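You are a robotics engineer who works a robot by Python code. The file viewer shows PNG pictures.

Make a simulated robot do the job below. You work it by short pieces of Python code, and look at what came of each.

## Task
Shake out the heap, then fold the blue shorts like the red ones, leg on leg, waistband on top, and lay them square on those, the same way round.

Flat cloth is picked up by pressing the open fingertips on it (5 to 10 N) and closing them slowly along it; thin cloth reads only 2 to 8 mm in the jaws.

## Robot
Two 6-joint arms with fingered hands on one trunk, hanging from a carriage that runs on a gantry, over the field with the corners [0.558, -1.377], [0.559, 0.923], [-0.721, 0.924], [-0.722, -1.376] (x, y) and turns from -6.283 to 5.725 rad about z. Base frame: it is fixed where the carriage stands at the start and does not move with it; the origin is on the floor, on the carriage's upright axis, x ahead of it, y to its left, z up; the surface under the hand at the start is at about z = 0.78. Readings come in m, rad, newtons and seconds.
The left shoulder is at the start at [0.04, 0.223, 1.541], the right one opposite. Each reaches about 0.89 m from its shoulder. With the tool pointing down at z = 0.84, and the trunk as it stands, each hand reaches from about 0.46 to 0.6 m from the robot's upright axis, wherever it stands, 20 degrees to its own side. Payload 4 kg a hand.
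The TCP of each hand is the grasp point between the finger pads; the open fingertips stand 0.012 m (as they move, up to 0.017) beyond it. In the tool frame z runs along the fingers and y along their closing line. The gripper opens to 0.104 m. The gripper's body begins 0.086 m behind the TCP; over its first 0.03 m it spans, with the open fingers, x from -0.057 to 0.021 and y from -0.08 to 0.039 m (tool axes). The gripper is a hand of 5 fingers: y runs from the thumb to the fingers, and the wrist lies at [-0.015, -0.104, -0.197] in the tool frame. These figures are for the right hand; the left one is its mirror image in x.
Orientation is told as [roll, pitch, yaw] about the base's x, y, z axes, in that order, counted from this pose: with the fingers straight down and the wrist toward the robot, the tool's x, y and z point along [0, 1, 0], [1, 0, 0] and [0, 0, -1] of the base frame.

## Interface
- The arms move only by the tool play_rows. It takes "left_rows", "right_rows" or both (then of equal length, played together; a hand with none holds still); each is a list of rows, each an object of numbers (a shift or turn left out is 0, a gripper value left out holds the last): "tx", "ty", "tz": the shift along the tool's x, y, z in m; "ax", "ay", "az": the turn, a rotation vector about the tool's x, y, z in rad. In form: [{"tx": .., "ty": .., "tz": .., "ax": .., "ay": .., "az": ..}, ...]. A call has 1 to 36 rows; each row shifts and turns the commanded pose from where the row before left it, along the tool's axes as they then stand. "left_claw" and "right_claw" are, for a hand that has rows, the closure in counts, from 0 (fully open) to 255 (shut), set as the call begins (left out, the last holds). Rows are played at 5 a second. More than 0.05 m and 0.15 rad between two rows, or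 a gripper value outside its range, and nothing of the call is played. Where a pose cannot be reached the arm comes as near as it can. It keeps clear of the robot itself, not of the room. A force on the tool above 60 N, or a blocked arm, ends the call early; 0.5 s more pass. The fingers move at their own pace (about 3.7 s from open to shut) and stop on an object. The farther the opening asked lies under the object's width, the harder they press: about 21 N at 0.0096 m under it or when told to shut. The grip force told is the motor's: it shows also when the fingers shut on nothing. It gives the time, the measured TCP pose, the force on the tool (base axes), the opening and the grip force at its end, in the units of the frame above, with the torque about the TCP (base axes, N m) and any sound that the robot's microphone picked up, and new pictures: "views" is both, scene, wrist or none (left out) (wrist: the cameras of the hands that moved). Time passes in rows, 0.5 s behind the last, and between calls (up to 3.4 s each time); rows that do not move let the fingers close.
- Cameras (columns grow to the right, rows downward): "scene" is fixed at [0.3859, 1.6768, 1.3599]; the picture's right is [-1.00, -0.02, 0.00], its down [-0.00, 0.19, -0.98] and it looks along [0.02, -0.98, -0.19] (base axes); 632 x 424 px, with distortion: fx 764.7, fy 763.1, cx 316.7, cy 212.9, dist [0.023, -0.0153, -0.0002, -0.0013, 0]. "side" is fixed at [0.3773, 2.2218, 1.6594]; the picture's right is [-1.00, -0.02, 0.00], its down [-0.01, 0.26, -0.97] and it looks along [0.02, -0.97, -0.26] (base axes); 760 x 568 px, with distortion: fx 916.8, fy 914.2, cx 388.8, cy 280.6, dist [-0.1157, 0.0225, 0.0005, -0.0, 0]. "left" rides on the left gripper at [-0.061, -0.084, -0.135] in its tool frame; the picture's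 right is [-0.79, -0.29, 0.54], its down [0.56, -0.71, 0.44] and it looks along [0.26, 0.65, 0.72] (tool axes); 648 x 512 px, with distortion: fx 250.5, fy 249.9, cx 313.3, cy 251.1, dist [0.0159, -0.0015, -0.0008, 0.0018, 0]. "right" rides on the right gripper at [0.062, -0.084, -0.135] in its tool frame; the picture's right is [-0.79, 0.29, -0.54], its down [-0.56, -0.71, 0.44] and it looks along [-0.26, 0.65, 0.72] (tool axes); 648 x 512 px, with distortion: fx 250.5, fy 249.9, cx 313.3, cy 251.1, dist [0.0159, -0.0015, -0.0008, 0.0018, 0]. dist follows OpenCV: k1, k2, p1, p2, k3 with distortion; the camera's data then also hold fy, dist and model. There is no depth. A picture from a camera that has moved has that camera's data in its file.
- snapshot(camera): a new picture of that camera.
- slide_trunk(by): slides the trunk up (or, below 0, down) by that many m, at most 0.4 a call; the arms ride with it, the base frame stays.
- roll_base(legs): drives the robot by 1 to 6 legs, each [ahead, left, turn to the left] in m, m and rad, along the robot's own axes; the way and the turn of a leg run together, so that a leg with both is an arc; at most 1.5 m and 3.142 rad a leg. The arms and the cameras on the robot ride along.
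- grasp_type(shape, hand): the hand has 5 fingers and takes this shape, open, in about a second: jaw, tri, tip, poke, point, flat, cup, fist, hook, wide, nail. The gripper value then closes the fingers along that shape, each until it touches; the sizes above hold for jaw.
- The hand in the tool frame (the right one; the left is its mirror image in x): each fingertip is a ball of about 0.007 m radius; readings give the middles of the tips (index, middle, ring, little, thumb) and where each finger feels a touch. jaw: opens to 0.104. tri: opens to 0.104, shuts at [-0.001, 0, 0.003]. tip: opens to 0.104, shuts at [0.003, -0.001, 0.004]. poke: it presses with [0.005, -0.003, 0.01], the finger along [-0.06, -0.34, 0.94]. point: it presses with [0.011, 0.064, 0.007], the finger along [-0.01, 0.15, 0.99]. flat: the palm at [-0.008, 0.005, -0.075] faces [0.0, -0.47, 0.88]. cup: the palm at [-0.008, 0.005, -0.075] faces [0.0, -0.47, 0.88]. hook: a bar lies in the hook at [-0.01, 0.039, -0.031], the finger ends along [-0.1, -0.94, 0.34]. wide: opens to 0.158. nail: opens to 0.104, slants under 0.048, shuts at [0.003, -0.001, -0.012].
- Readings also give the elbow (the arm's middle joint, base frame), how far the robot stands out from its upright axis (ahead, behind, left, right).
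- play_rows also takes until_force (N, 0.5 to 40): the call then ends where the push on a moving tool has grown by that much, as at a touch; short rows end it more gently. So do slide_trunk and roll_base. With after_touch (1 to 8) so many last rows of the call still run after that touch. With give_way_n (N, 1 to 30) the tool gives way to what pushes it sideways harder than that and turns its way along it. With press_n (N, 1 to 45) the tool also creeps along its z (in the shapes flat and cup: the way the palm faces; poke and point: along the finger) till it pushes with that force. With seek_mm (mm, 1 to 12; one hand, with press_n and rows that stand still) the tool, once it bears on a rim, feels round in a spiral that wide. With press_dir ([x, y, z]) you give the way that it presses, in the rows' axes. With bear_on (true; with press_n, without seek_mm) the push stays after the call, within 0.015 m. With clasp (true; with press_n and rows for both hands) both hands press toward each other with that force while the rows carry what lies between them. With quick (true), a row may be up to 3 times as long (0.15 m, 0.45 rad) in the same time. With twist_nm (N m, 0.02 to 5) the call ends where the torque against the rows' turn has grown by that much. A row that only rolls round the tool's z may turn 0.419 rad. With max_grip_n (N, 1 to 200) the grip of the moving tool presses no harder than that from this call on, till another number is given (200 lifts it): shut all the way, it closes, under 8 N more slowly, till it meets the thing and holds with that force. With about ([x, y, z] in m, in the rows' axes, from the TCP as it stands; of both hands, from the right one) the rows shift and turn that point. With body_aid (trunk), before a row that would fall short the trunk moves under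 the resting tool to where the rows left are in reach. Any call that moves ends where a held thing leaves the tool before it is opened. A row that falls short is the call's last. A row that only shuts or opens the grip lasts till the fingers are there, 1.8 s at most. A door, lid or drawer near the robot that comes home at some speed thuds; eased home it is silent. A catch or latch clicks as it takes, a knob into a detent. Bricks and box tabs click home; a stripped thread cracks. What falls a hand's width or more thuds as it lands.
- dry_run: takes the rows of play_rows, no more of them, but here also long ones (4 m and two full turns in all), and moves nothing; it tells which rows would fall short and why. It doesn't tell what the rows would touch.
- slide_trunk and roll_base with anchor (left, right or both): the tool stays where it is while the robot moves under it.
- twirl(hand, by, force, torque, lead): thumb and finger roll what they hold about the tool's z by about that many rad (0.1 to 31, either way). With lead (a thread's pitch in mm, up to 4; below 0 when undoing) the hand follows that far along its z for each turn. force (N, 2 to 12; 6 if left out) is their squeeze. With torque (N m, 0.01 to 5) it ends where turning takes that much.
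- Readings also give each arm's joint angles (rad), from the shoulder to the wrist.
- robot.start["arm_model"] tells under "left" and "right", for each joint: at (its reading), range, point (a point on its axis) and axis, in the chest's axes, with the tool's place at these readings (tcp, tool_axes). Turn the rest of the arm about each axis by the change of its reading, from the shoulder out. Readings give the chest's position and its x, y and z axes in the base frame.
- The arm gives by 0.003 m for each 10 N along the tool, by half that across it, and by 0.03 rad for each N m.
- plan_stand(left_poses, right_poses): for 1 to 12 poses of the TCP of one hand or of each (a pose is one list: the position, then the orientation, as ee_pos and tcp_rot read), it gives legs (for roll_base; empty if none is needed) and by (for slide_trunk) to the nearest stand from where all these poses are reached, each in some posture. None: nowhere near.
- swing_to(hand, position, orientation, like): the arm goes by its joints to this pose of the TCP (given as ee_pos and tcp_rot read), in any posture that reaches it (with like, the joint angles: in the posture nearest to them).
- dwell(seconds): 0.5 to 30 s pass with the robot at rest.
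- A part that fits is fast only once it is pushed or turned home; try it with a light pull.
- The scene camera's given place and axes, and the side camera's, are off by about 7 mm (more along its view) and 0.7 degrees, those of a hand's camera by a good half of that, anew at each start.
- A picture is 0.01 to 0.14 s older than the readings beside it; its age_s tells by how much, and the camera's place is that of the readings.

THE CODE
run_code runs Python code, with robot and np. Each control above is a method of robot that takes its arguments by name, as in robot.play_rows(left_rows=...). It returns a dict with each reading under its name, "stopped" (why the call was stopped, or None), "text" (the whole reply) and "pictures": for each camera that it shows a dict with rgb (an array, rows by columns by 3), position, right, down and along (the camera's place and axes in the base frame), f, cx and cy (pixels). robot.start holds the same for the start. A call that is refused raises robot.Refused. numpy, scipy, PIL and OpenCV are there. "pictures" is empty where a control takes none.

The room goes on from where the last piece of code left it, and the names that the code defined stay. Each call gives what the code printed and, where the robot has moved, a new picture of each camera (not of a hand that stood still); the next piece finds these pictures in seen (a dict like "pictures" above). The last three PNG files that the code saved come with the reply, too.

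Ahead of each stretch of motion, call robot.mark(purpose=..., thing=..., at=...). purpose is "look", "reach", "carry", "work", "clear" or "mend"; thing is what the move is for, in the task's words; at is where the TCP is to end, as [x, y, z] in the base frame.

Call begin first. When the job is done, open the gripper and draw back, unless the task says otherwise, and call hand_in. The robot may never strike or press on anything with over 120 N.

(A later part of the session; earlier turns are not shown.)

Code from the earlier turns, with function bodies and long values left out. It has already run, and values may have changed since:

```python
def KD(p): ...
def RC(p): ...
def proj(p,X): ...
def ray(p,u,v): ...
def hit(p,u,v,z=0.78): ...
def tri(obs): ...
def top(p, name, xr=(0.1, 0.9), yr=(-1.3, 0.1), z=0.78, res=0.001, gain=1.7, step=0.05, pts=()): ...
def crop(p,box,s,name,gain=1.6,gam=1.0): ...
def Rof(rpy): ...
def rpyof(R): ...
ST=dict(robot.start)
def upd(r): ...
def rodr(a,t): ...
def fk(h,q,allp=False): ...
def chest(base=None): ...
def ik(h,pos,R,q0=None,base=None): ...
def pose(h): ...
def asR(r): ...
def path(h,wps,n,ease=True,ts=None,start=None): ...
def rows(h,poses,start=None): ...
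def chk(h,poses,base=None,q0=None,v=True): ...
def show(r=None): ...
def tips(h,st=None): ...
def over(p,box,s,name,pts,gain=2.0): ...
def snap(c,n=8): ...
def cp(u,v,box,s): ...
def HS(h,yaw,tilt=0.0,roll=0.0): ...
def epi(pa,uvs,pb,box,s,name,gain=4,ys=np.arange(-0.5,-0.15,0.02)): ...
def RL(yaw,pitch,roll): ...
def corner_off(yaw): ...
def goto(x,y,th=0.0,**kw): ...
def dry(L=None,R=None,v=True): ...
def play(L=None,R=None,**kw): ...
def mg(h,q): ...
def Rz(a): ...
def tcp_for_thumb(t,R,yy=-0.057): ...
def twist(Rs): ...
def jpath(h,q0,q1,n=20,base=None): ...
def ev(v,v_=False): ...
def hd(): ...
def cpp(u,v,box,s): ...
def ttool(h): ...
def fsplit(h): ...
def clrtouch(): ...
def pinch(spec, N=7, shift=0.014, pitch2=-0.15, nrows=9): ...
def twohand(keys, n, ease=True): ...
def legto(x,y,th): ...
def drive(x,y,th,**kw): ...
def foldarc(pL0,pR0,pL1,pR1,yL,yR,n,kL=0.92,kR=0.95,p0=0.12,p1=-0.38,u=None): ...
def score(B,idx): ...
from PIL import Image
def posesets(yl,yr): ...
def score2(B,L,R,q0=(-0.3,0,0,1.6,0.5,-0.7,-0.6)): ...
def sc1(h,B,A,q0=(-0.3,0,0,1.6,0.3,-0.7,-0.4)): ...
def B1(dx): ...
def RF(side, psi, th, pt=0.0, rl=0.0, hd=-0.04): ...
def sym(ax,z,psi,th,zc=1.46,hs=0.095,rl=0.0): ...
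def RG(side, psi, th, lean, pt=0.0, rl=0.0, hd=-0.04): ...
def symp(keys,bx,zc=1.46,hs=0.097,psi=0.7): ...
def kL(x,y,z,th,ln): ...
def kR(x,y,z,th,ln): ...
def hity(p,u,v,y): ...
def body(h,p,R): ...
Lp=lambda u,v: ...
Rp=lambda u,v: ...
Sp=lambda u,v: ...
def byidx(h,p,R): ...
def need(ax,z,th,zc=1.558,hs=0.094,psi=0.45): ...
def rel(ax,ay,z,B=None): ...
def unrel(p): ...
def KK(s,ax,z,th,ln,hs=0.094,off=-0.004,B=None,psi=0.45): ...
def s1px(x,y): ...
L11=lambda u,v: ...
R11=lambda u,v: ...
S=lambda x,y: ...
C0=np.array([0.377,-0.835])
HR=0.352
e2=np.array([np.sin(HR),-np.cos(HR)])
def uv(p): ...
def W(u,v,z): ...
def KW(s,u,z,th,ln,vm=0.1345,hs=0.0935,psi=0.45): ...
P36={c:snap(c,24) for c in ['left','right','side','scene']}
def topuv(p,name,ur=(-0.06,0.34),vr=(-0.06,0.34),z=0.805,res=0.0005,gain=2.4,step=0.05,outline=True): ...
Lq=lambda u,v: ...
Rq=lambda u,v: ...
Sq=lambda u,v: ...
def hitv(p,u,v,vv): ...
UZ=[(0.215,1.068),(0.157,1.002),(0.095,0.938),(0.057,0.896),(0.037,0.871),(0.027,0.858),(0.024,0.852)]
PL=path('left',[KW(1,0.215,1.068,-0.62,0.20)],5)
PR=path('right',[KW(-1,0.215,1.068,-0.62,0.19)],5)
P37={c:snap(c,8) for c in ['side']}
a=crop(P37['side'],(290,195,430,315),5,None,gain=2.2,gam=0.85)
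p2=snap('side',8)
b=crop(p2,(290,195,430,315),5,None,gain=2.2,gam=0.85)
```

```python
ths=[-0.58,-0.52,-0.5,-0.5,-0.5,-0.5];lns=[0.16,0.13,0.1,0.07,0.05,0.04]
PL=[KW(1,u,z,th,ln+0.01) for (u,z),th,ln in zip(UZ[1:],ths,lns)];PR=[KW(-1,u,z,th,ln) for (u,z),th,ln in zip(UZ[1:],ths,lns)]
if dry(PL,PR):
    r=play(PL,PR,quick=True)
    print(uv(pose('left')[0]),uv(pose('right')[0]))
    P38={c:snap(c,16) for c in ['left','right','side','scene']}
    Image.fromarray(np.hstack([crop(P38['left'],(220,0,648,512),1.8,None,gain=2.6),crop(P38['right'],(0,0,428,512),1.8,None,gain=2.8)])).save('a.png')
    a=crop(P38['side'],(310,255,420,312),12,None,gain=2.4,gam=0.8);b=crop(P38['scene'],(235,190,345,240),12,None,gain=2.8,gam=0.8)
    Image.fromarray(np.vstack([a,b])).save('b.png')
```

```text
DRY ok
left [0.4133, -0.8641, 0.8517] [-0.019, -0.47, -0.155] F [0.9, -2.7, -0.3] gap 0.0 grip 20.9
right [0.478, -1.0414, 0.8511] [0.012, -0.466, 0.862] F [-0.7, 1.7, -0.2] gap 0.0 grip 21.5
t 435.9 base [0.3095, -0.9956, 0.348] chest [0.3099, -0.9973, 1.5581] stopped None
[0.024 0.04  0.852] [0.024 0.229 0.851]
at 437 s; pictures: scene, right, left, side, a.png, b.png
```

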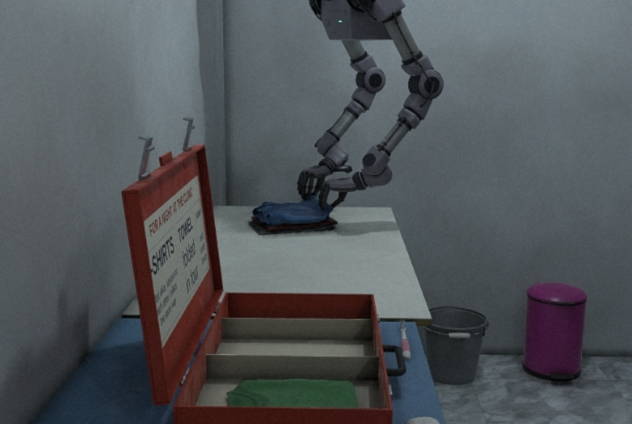

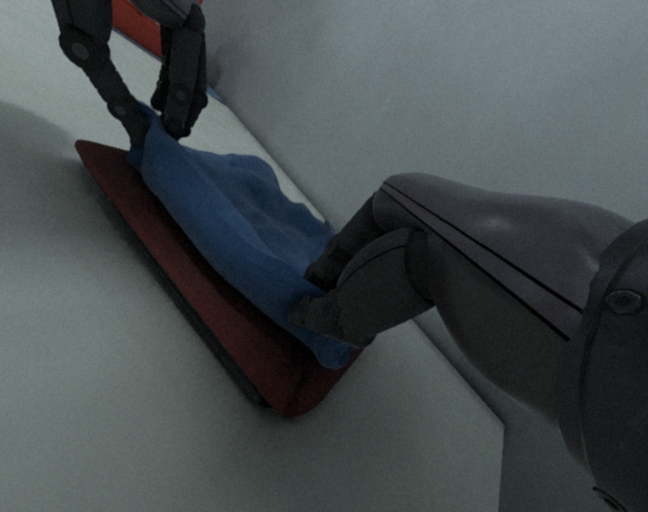

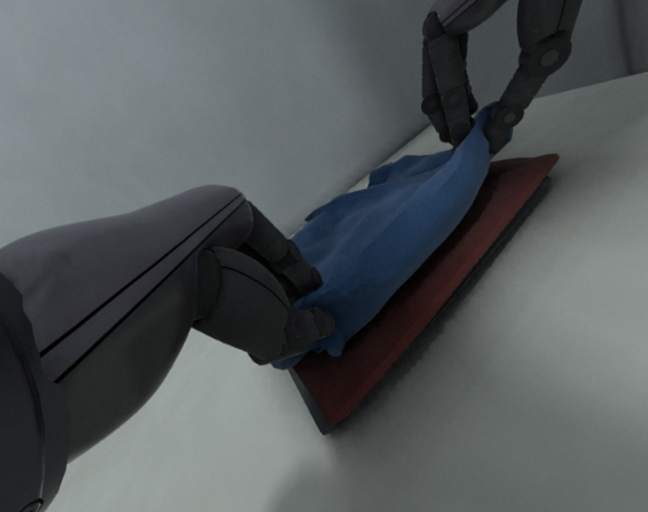

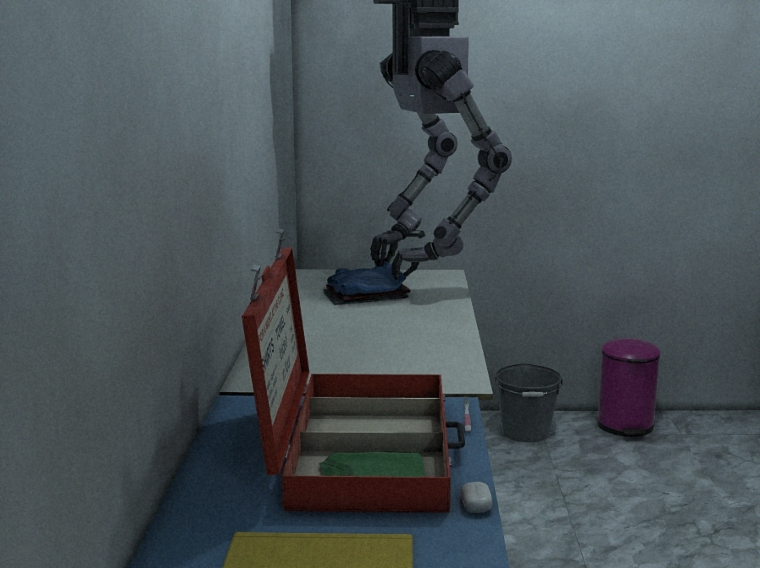

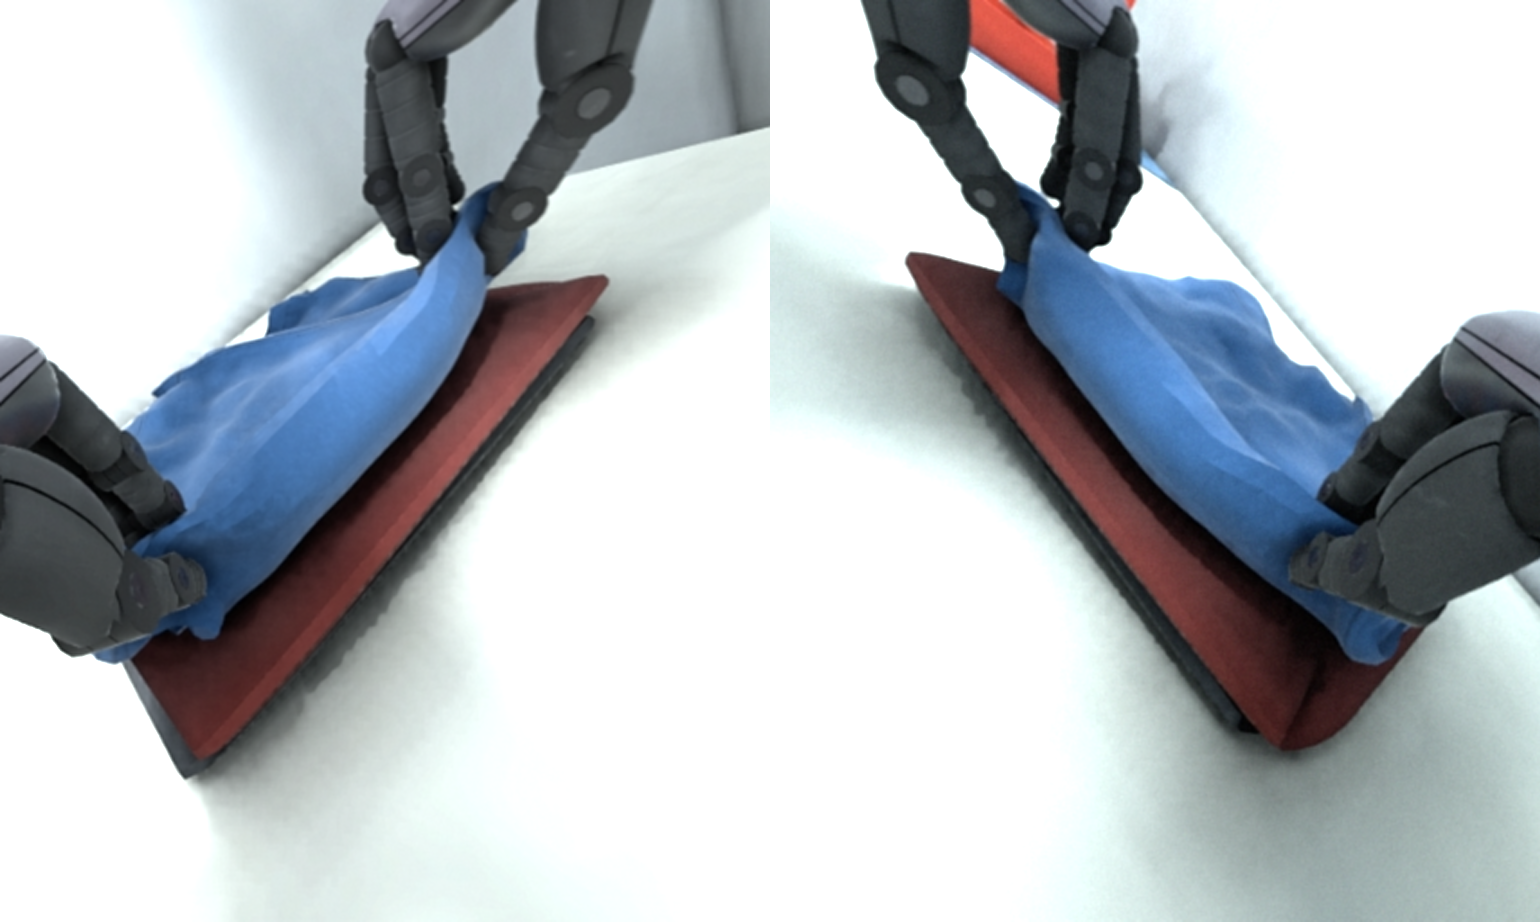

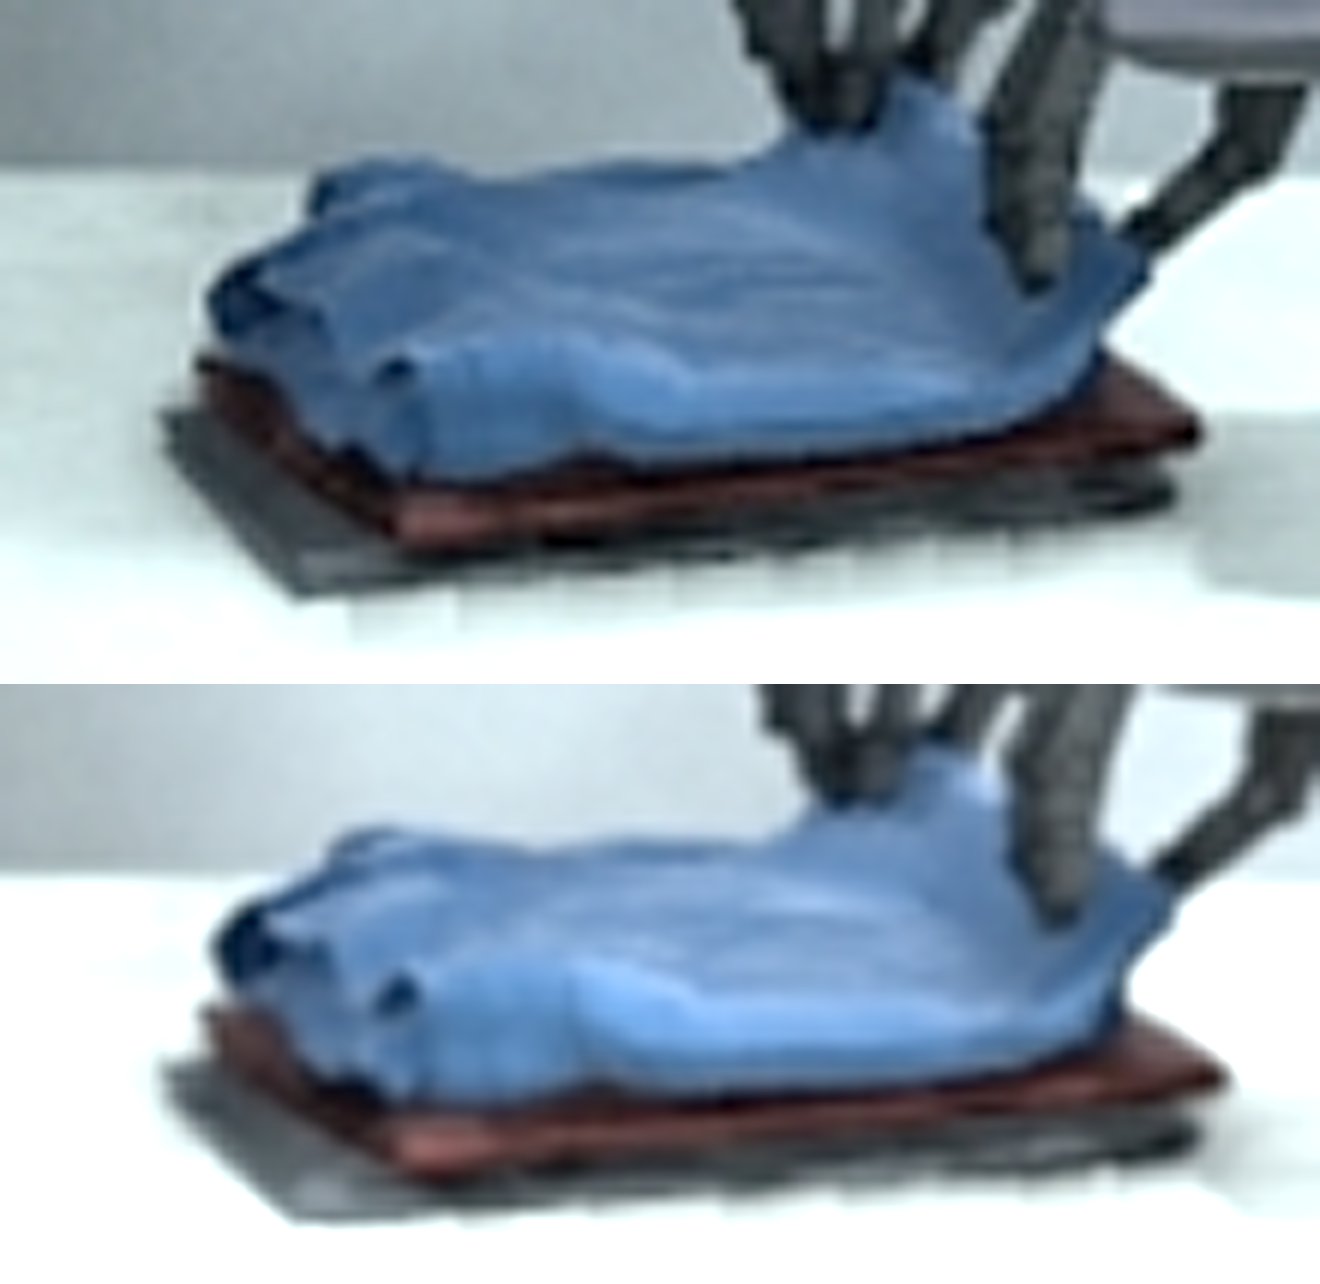

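```python
robot.mark(purpose='clear',thing='folded blue shorts',at=[float(x) for x in np.round(W(-0.03,0.0,1.0),3)])
a=path('left',[KW(1,0.019,0.845,-0.52,0.03)],8,ease=False);b=path('right',[KW(-1,0.019,0.845,-0.52,0.02)],8,ease=False)
K=[(-0.008,0.858,-0.5,0.02,0.096),(-0.028,0.90,-0.35,0.04,0.108),(-0.03,1.0,-0.05,0.08,0.15)]
PL=a+path('left',[KW(1,u,z,th,ln+0.02,hs=hs) for u,z,th,ln,hs in K],15,start=a[-1],ts=[0,0.27,0.55,1]);PR=b+path('right',[KW(-1,u,z,th,ln,hs=hs) for u,z,th,ln,hs in K],15,start=b[-1],ts=[0,0.27,0.55,1])
chk('left',PL);chk('right',PR)
if dry(PL,PR):
    r=play(PL,PR,left_claw=130,right_claw=130)
    P39={c:snap(c,16) for c in ['left','right','side','scene']}
    Image.fromarray(np.hstack([topuv(P39['left'],None,z=0.825,gain=2.2),topuv(P39['right'],None,z=0.825,gain=2.4)])).save('a.png')
    a=crop(P39['side'],(310,255,420,312),12,None,gain=2.4,gam=0.8);b=crop(P39['scene'],(235,190,345,240),12,None,gain=2.8,gam=0.8)
    Image.fromarray(np.vstack([a,b])).save('b.png')
```

```text
left maxerr 0.0000 minmargin 0.09 maxdq 0.24 qend [-1.06 -0.04  0.    2.24  0.8  -0.75 -0.88]
right maxerr 0.0000 minmargin 0.09 maxdq 0.25 qend [-1.06 -0.01  0.    2.24  0.78 -0.74 -0.86]
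DRY ok
left [0.3444, -0.8294, 1.001] [-0.27, -0.087, -0.101] F [-0.1, 0.0, -0.6] gap 0.0508 grip 0.0
right [0.4476, -1.1113, 1.0001] [0.258, -0.084, 0.803] F [0.1, -0.2, -0.3] gap 0.051 grip 0.1
t 443.1 base [0.3095, -0.9956, 0.348] chest [0.3098, -0.9973, 1.5581] stopped None
at 443 s; pictures: scene, right, left, side, a.png, b.png
```

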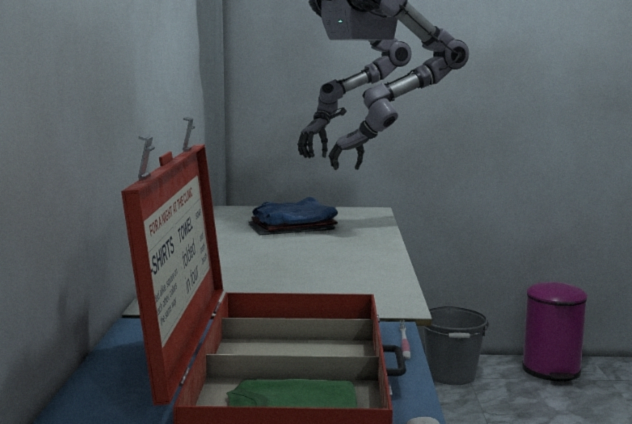

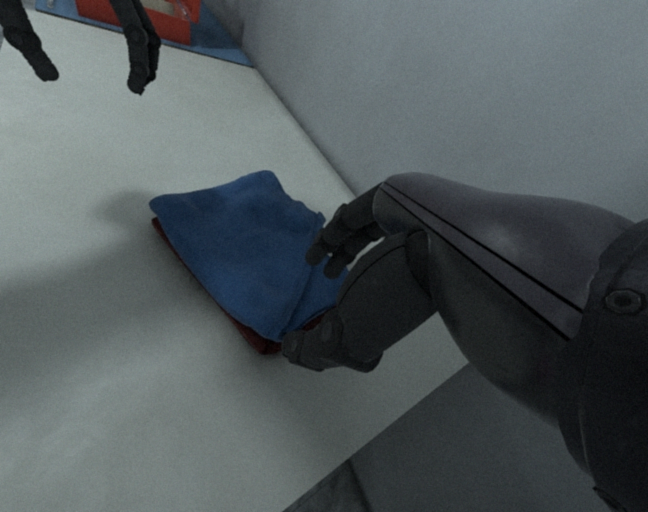

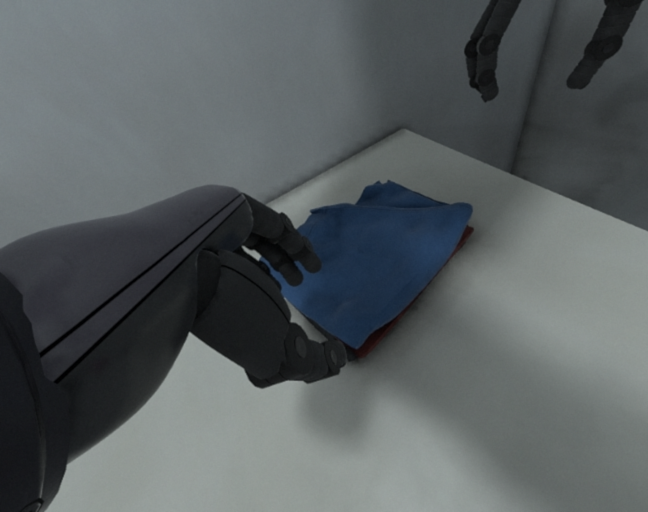

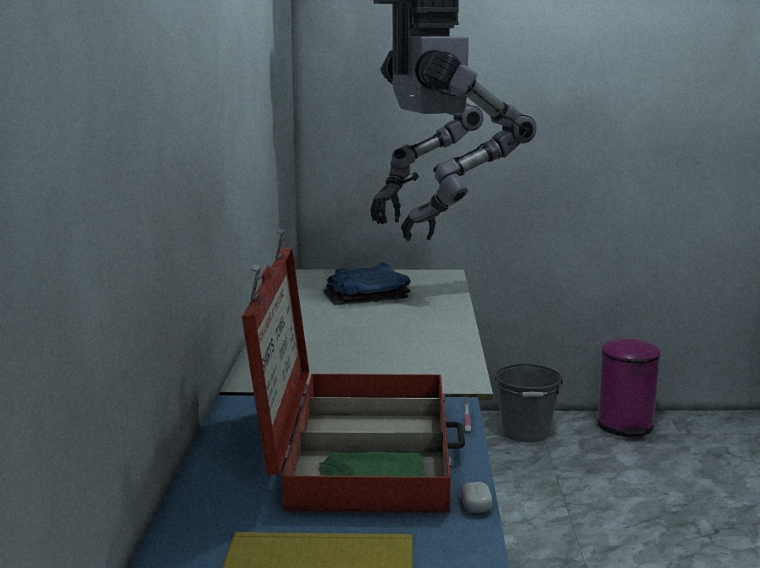

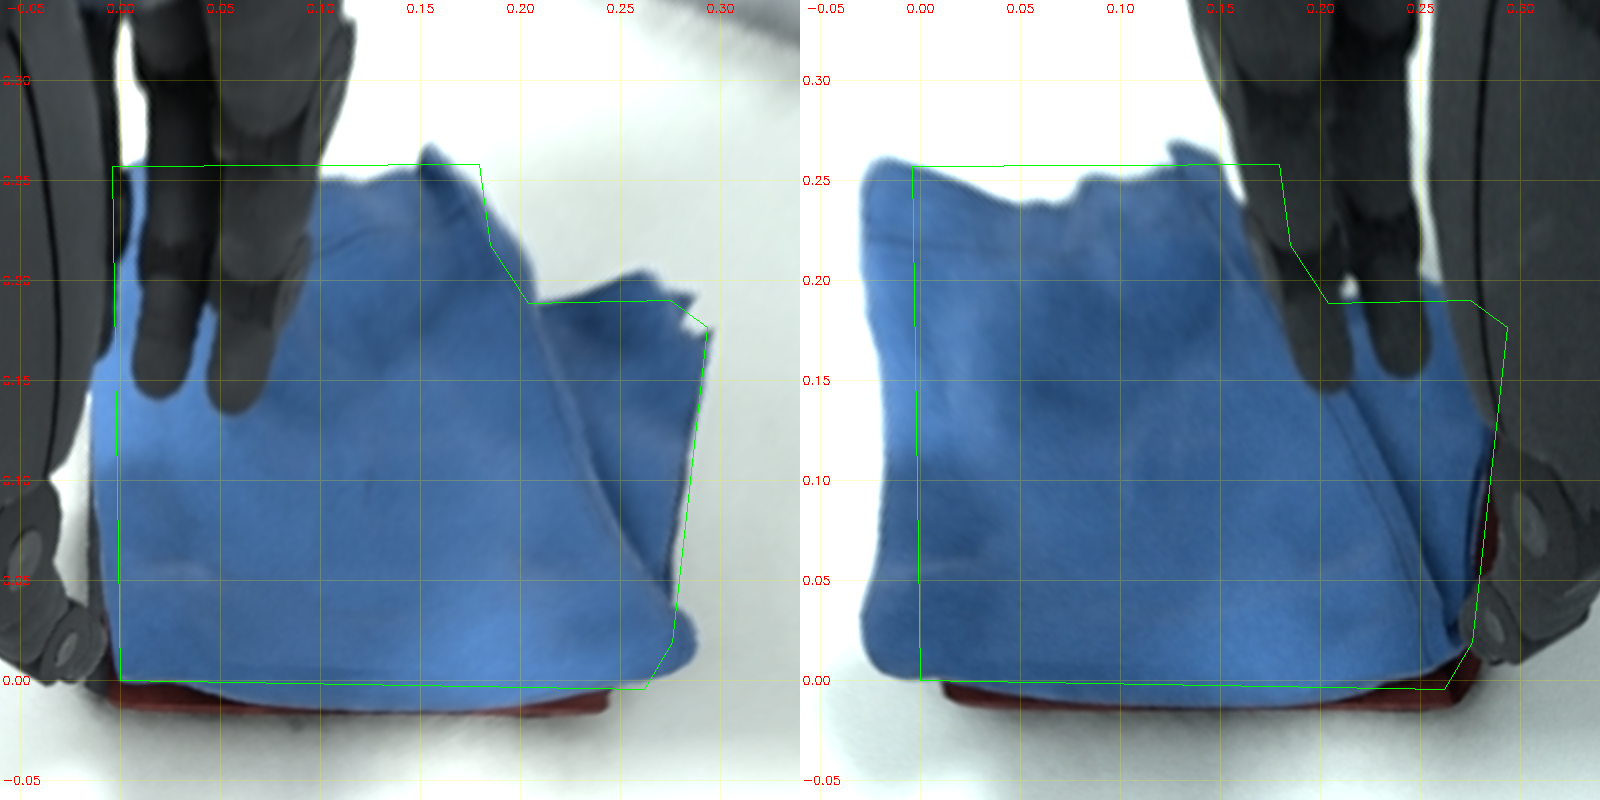

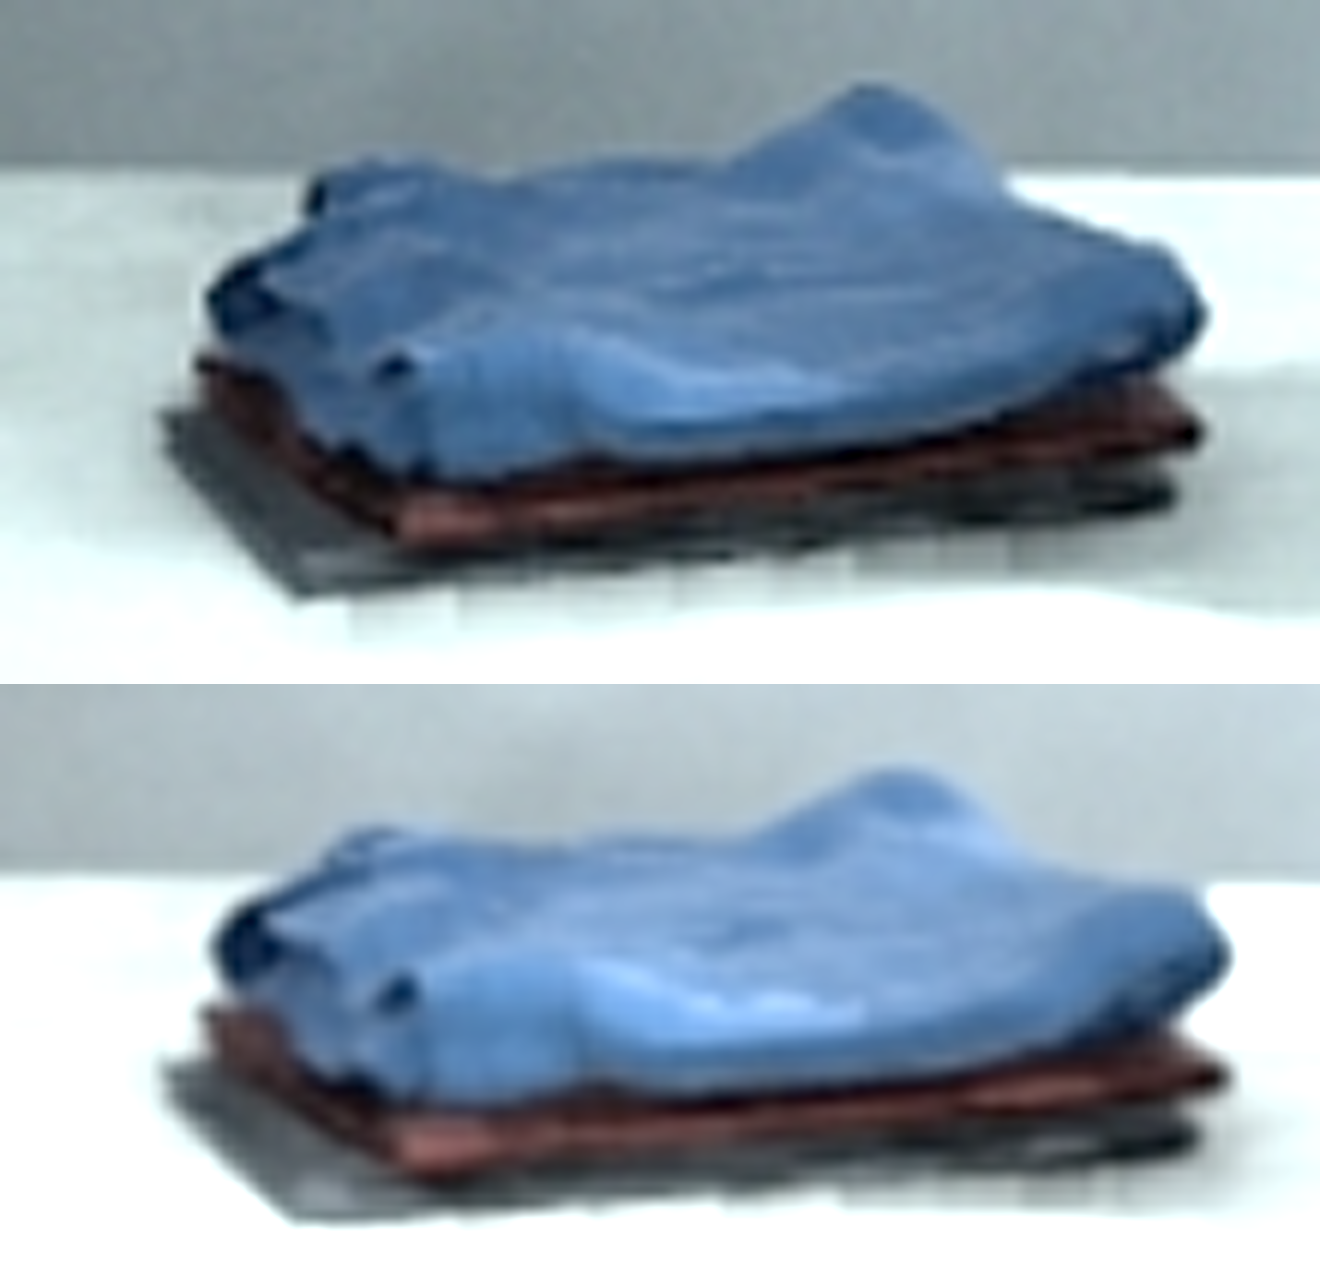

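```python
Sq=lambda u,v:(P39['side'],310+u/12,255+v/12)
print('left corner top',hitv(*Sq(1150,247),0.01),'bottom',hitv(*Sq(1180,350),0.0))
print('right corner top',hitv(*Sq(875,88),0.25))
print('side mid top',hitv(*Sq(760,375),0.0),'band top',hitv(*Sq(520,345),0.0),'hem outer top',hitv(*Sq(390,162),0.27),'far side',hitv(*Sq(640,162),0.275))
Image.fromarray(np.hstack([crop(P39['left'],(250,160,490,380),3.3,None,gain=2.6),crop(P39['right'],(130,150,370,370),3.3,None,gain=2.9)])).save('a.png')
for nm,o in [('left corner',[(P39['left'],357,346),(P39['right'],150,204)]),('right corner',[(P39['left'],471,207),(P39['right'],279,341)])]:
    X,e=tri(o);print(nm,uv(X),e)
```

```text
left corner top [0.008 0.01  0.857] bottom [0.003 0.    0.828]
right corner top [0.011 0.25  0.849]
side mid top [ 0.13  -0.     0.832] band top [ 0.201 -0.     0.847] hem outer top [0.161 0.27  0.833] far side [0.08  0.275 0.825]
left corner [-0.004  0.001  0.842] [array([-0.9, -0.9]), array([-0.9,  0.5])]
right corner [0.007 0.272 0.836] [array([-1.9, -1.2]), array([-1.9,  1.8])]
at 443 s; pictures: a.png
```

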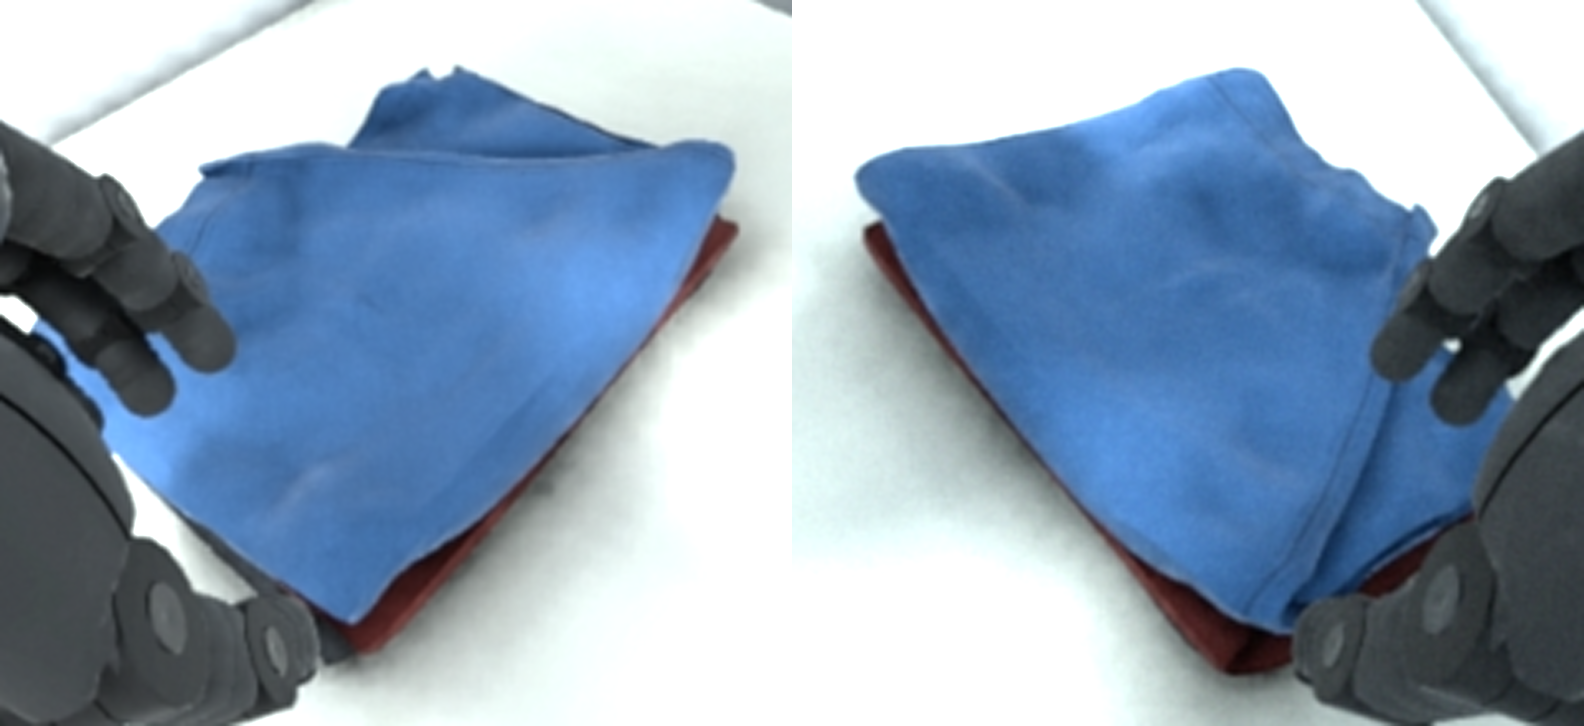

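```python
robot.mark(purpose='work',thing='blue shorts: pat the raised fold corners flat',at=[float(x) for x in np.round(W(0.043,0.034,0.826),3)])
def KP(s,u,v,z,ln): return (W(u,v,z),RG(s,0.55,0,ln,pt=-0.08,rl=0.18,hd=HR))
a=path('left',[KP(1,0.036,0.026,0.90,0.13),KP(1,0.043,0.034,0.858,0.09),KP(1,0.043,0.034,0.826,0.05)],13,ts=[0,0.5,0.72,1]);b=path('right',[KP(-1,0.039,0.246,0.90,0.12),KP(-1,0.046,0.238,0.858,0.07),KP(-1,0.046,0.238,0.825,0.04)],13,ts=[0,0.5,0.72,1])
a2=path('left',[KP(1,0.043,0.034,0.865,0.09),KP(1,0.025,0.015,0.93,0.12)],7,start=a[-1]);b2=path('right',[KP(-1,0.046,0.238,0.865,0.08),KP(-1,0.028,0.257,0.93,0.11)],7,start=b[-1])
chk('left',a+a2);chk('right',b+b2)
print(np.round([uv(a[-1][0]+a[-1][1]@np.array(t)) for t in ST['left_fingertips']],3));print(np.round([uv(b[-1][0]+b[-1][1]@np.array(t)) for t in ST['right_fingertips']],3))
if dry(a+a2,b+b2):
    r=play(a+[a[-1]]*2+a2,b+[b[-1]]*2+b2)
    P40={c:snap(c,16) for c in ['left','right','side','scene']}
    a_=crop(P40['side'],(310,255,420,312),12,None,gain=2.4,gam=0.8);b_=crop(P39['side'],(310,255,420,312),12,None,gain=2.4,gam=0.8)
    Image.fromarray(np.vstack([a_,b_])).save('b.png')
```

```text
left maxerr 0.0000 minmargin 0.13 maxdq 0.08 qend [-0.79 -0.08  0.    1.95  0.86 -0.78 -1.03]
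right maxerr 0.0000 minmargin 0.13 maxdq 0.08 qend [-0.79 -0.04  0.    1.96  0.87 -0.78 -1.01]
[[0.067 0.058 0.826]
 [0.077 0.044 0.822]
 [0.086 0.026 0.823]
 [0.097 0.006 0.83 ]
 [0.014 0.019 0.82 ]]
[[0.07  0.212 0.826]
 [0.079 0.229 0.822]
 [0.088 0.246 0.822]
 [0.1   0.266 0.829]
 [0.017 0.254 0.818]]
DRY ok
left [0.405, -0.8406, 0.9293] [-0.292, -0.141, -0.176] F [-0.2, -0.2, -0.4] gap 0.051 grip 0.1
right [0.4916, -1.0663, 0.9291] [0.276, -0.128, 0.88] F [0.2, -0.3, -0.2] gap 0.0512 grip 0.0
t 448.7 base [0.3095, -0.9956, 0.348] chest [0.3097, -0.9973, 1.5581] stopped None
at 449 s; pictures: scene, right, left, side, b.png
```

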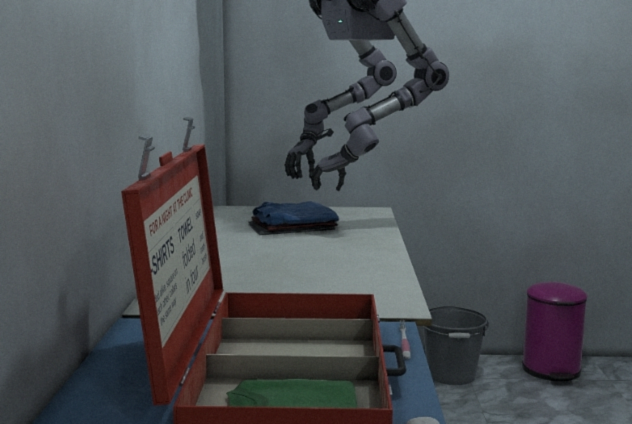

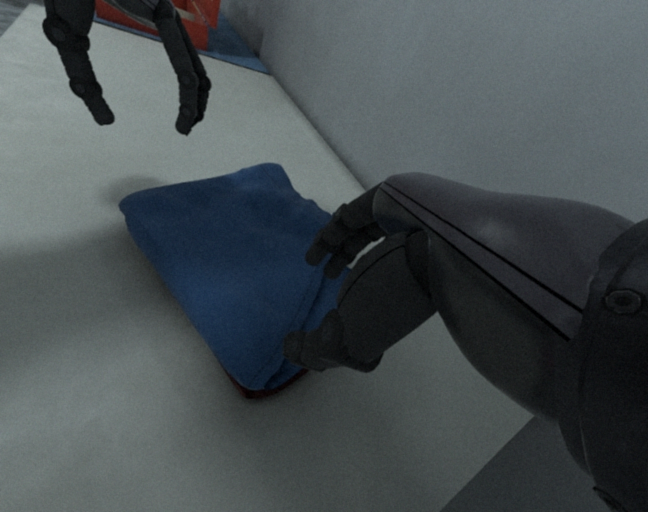

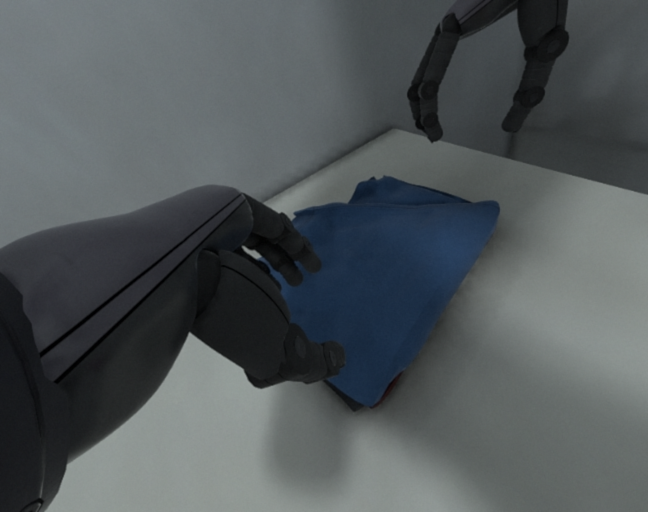

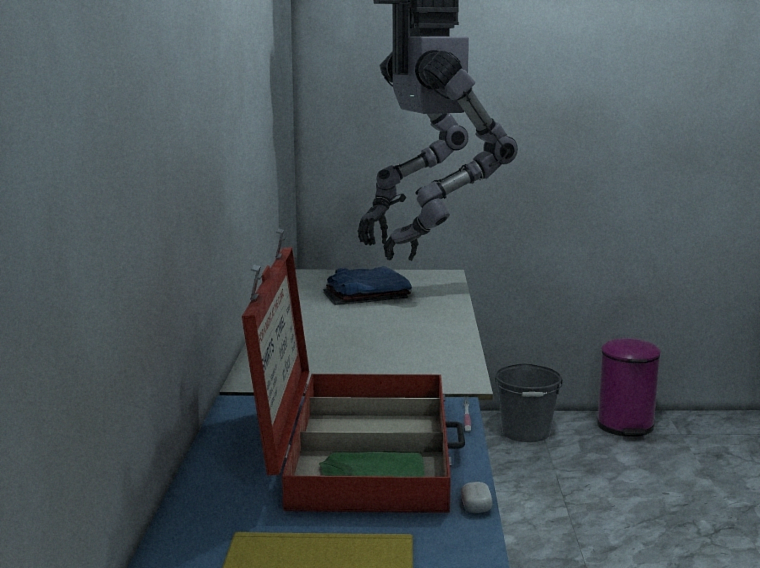

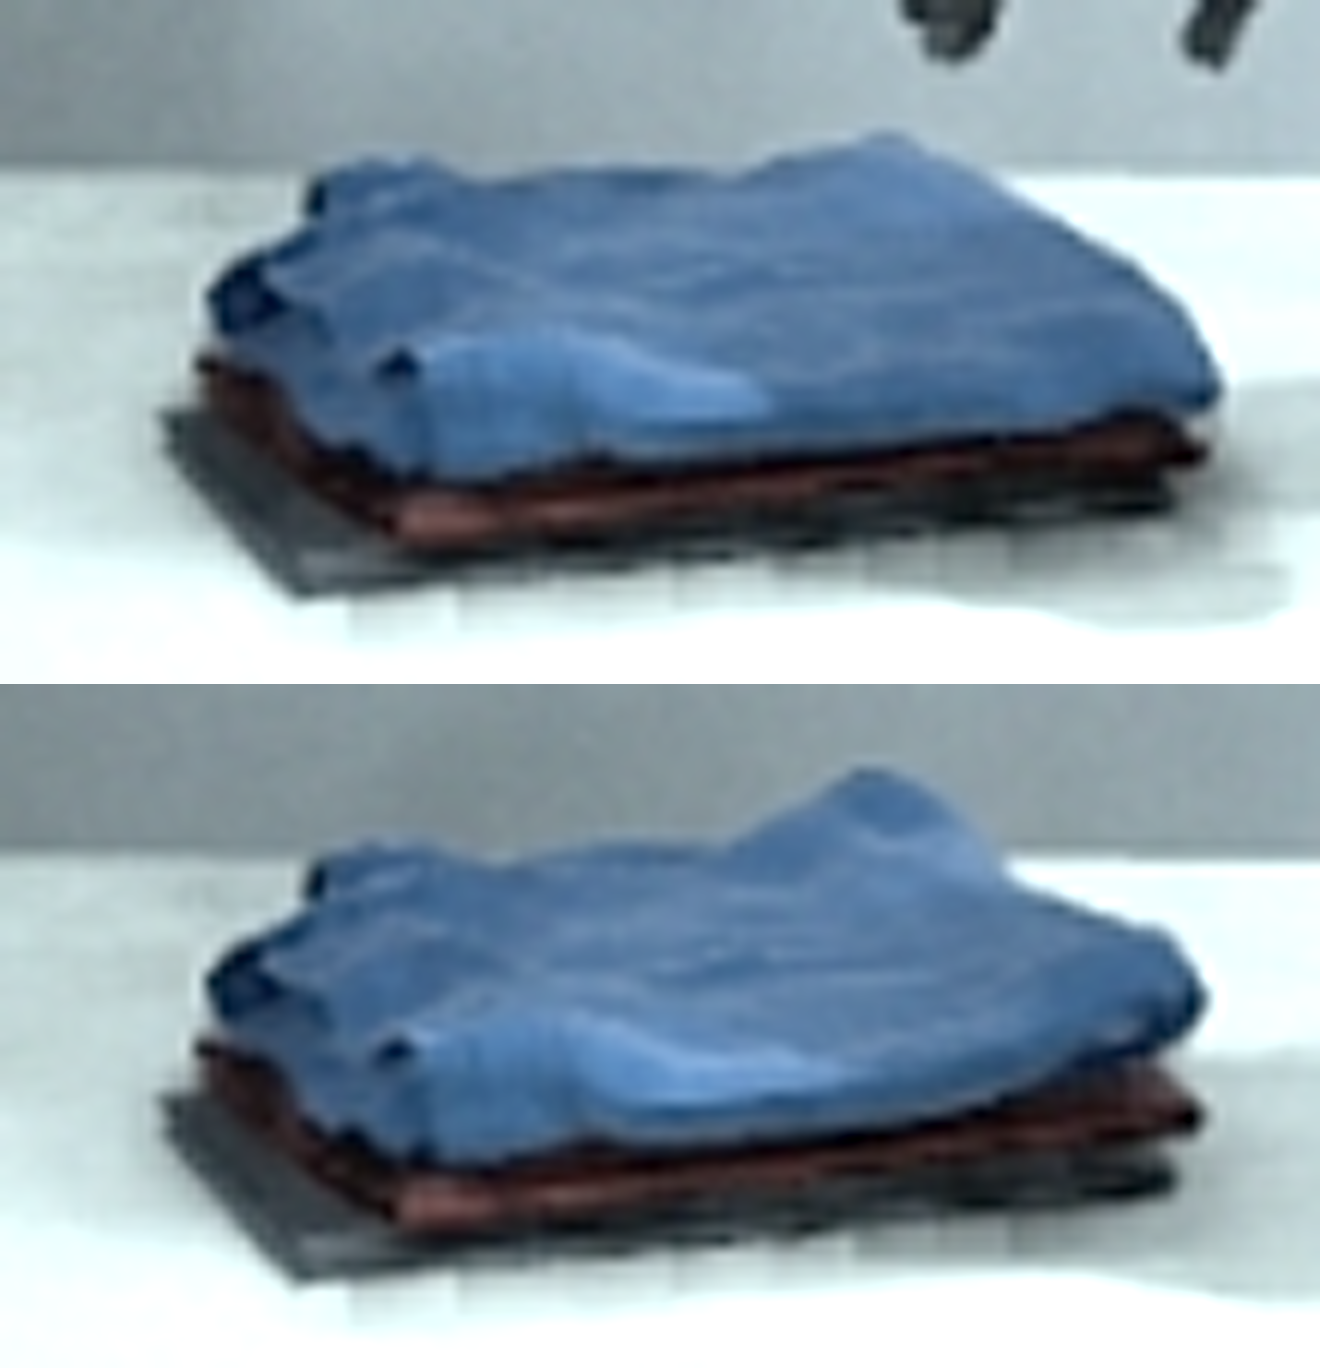

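```python
robot.mark(purpose='clear',thing='folded blue shorts',at=[float(x) for x in np.round(W(0.06,-0.075,1.09),3)])
PL=path('left',[(W(0.06,-0.075,1.09),RG(1,0.45,0.1,0,pt=0,rl=0.12,hd=HR))],9);PR=path('right',[(W(0.06,0.345,1.09),RG(-1,0.45,0.1,0,pt=0,rl=0.12,hd=HR))],9)
chk('left',PL);chk('right',PR)
if dry(PL,PR):
    r=play(PL,PR,left_claw=0,right_claw=0)
    P41={c:snap(c,16) for c in ['left','right','side']}
    Image.fromarray(np.hstack([topuv(P41['left'],None,z=0.825,gain=2.2),topuv(P41['right'],None,z=0.825,gain=2.4)])).save('a.png')
    crop(P41['side'],(310,255,420,312),12,'b.png',gain=2.4,gam=0.8)
    show()
```

```text
left maxerr 0.0044 minmargin 0.00 maxdq 0.09 qend [-0.82  0.03  0.    2.51  0.39 -1.24 -0.4 ]
right maxerr 0.0032 minmargin 0.00 maxdq 0.09 qend [-0.84  0.13  0.    2.51  0.42 -1.19 -0.33]
DRY ['left hand would fall short: row 9 (row 9: joint 3 at its end (1 is at the shoulder); short by 0.007 m and 0.017 rad; the last pose is in reach with the trunk moved by -0.05 m; with body_aid the robot looks for a place from which the rows are in reach)', 'right hand would fall short: row 9 (row 9: joint 3 at its end (1 is at the shoulder); short by 0.004 m and 0.0 rad; another posture of the arm reaches the last pose; with body_aid the robot looks for a place from which the rows are in reach)']
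at 449 s; pictures: scene, side
```

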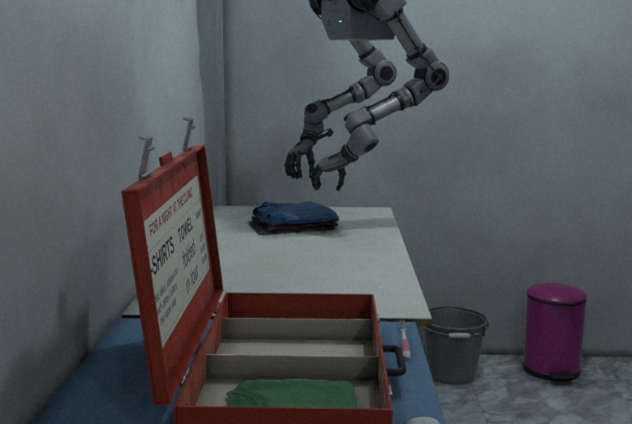

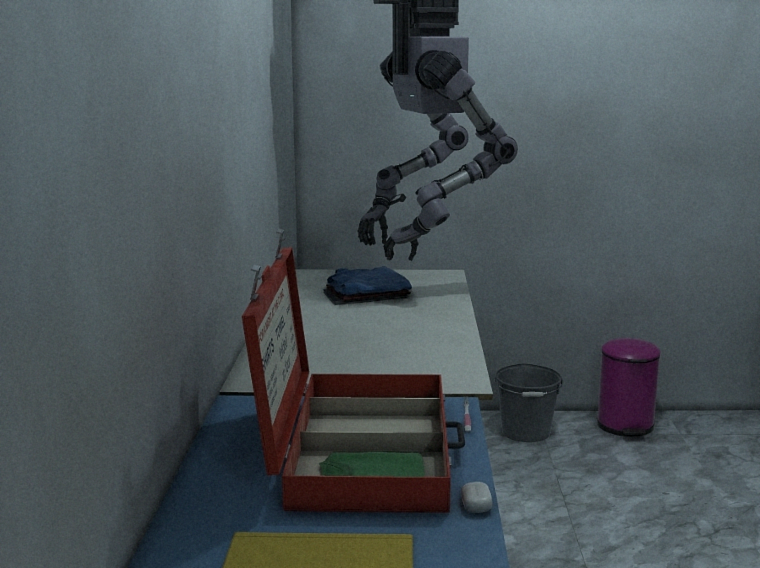

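```python
robot.mark(purpose='clear',thing='folded blue shorts',at=[float(x) for x in np.round(W(0.06,-0.075,1.06),3)])
PL=path('left',[(W(0.06,-0.075,1.06),RG(1,0.45,0.08,0,pt=0,rl=0.12,hd=HR))],9);PR=path('right',[(W(0.06,0.345,1.06),RG(-1,0.45,0.08,0,pt=0,rl=0.12,hd=HR))],9)
chk('left',PL);chk('right',PR)
if dry(PL,PR):
    r=play(PL,PR,left_claw=0,right_claw=0)
    P41={c:snap(c,16) for c in ['left','right','side']}
    Image.fromarray(np.hstack([topuv(P41['left'],None,z=0.825,gain=2.2),topuv(P41['right'],None,z=0.825,gain=2.4)])).save('a.png')
    crop(P41['side'],(310,255,420,312),12,'b.png',gain=2.4,gam=0.8)
```

```text
left maxerr 0.0000 minmargin 0.08 maxdq 0.08 qend [-0.83  0.03  0.    2.43  0.4  -1.14 -0.45]
right maxerr 0.0000 minmargin 0.08 maxdq 0.08 qend [-0.84  0.11  0.    2.43  0.43 -1.1  -0.4 ]
DRY ok
left [0.4072, -0.7444, 1.0605] [-0.154, 0.073, -0.091] F [-0.2, -0.2, -0.2] gap 0.0978 grip 0.0
right [0.5518, -1.1387, 1.0602] [0.157, 0.066, 0.801] F [-0.2, -0.4, -0.4] gap 0.0985 grip 0.1
t 450.9 base [0.3095, -0.9957, 0.348] chest [0.3097, -0.9973, 1.558] stopped None
at 453 s; pictures: scene, right, left, side, a.png, b.png
```

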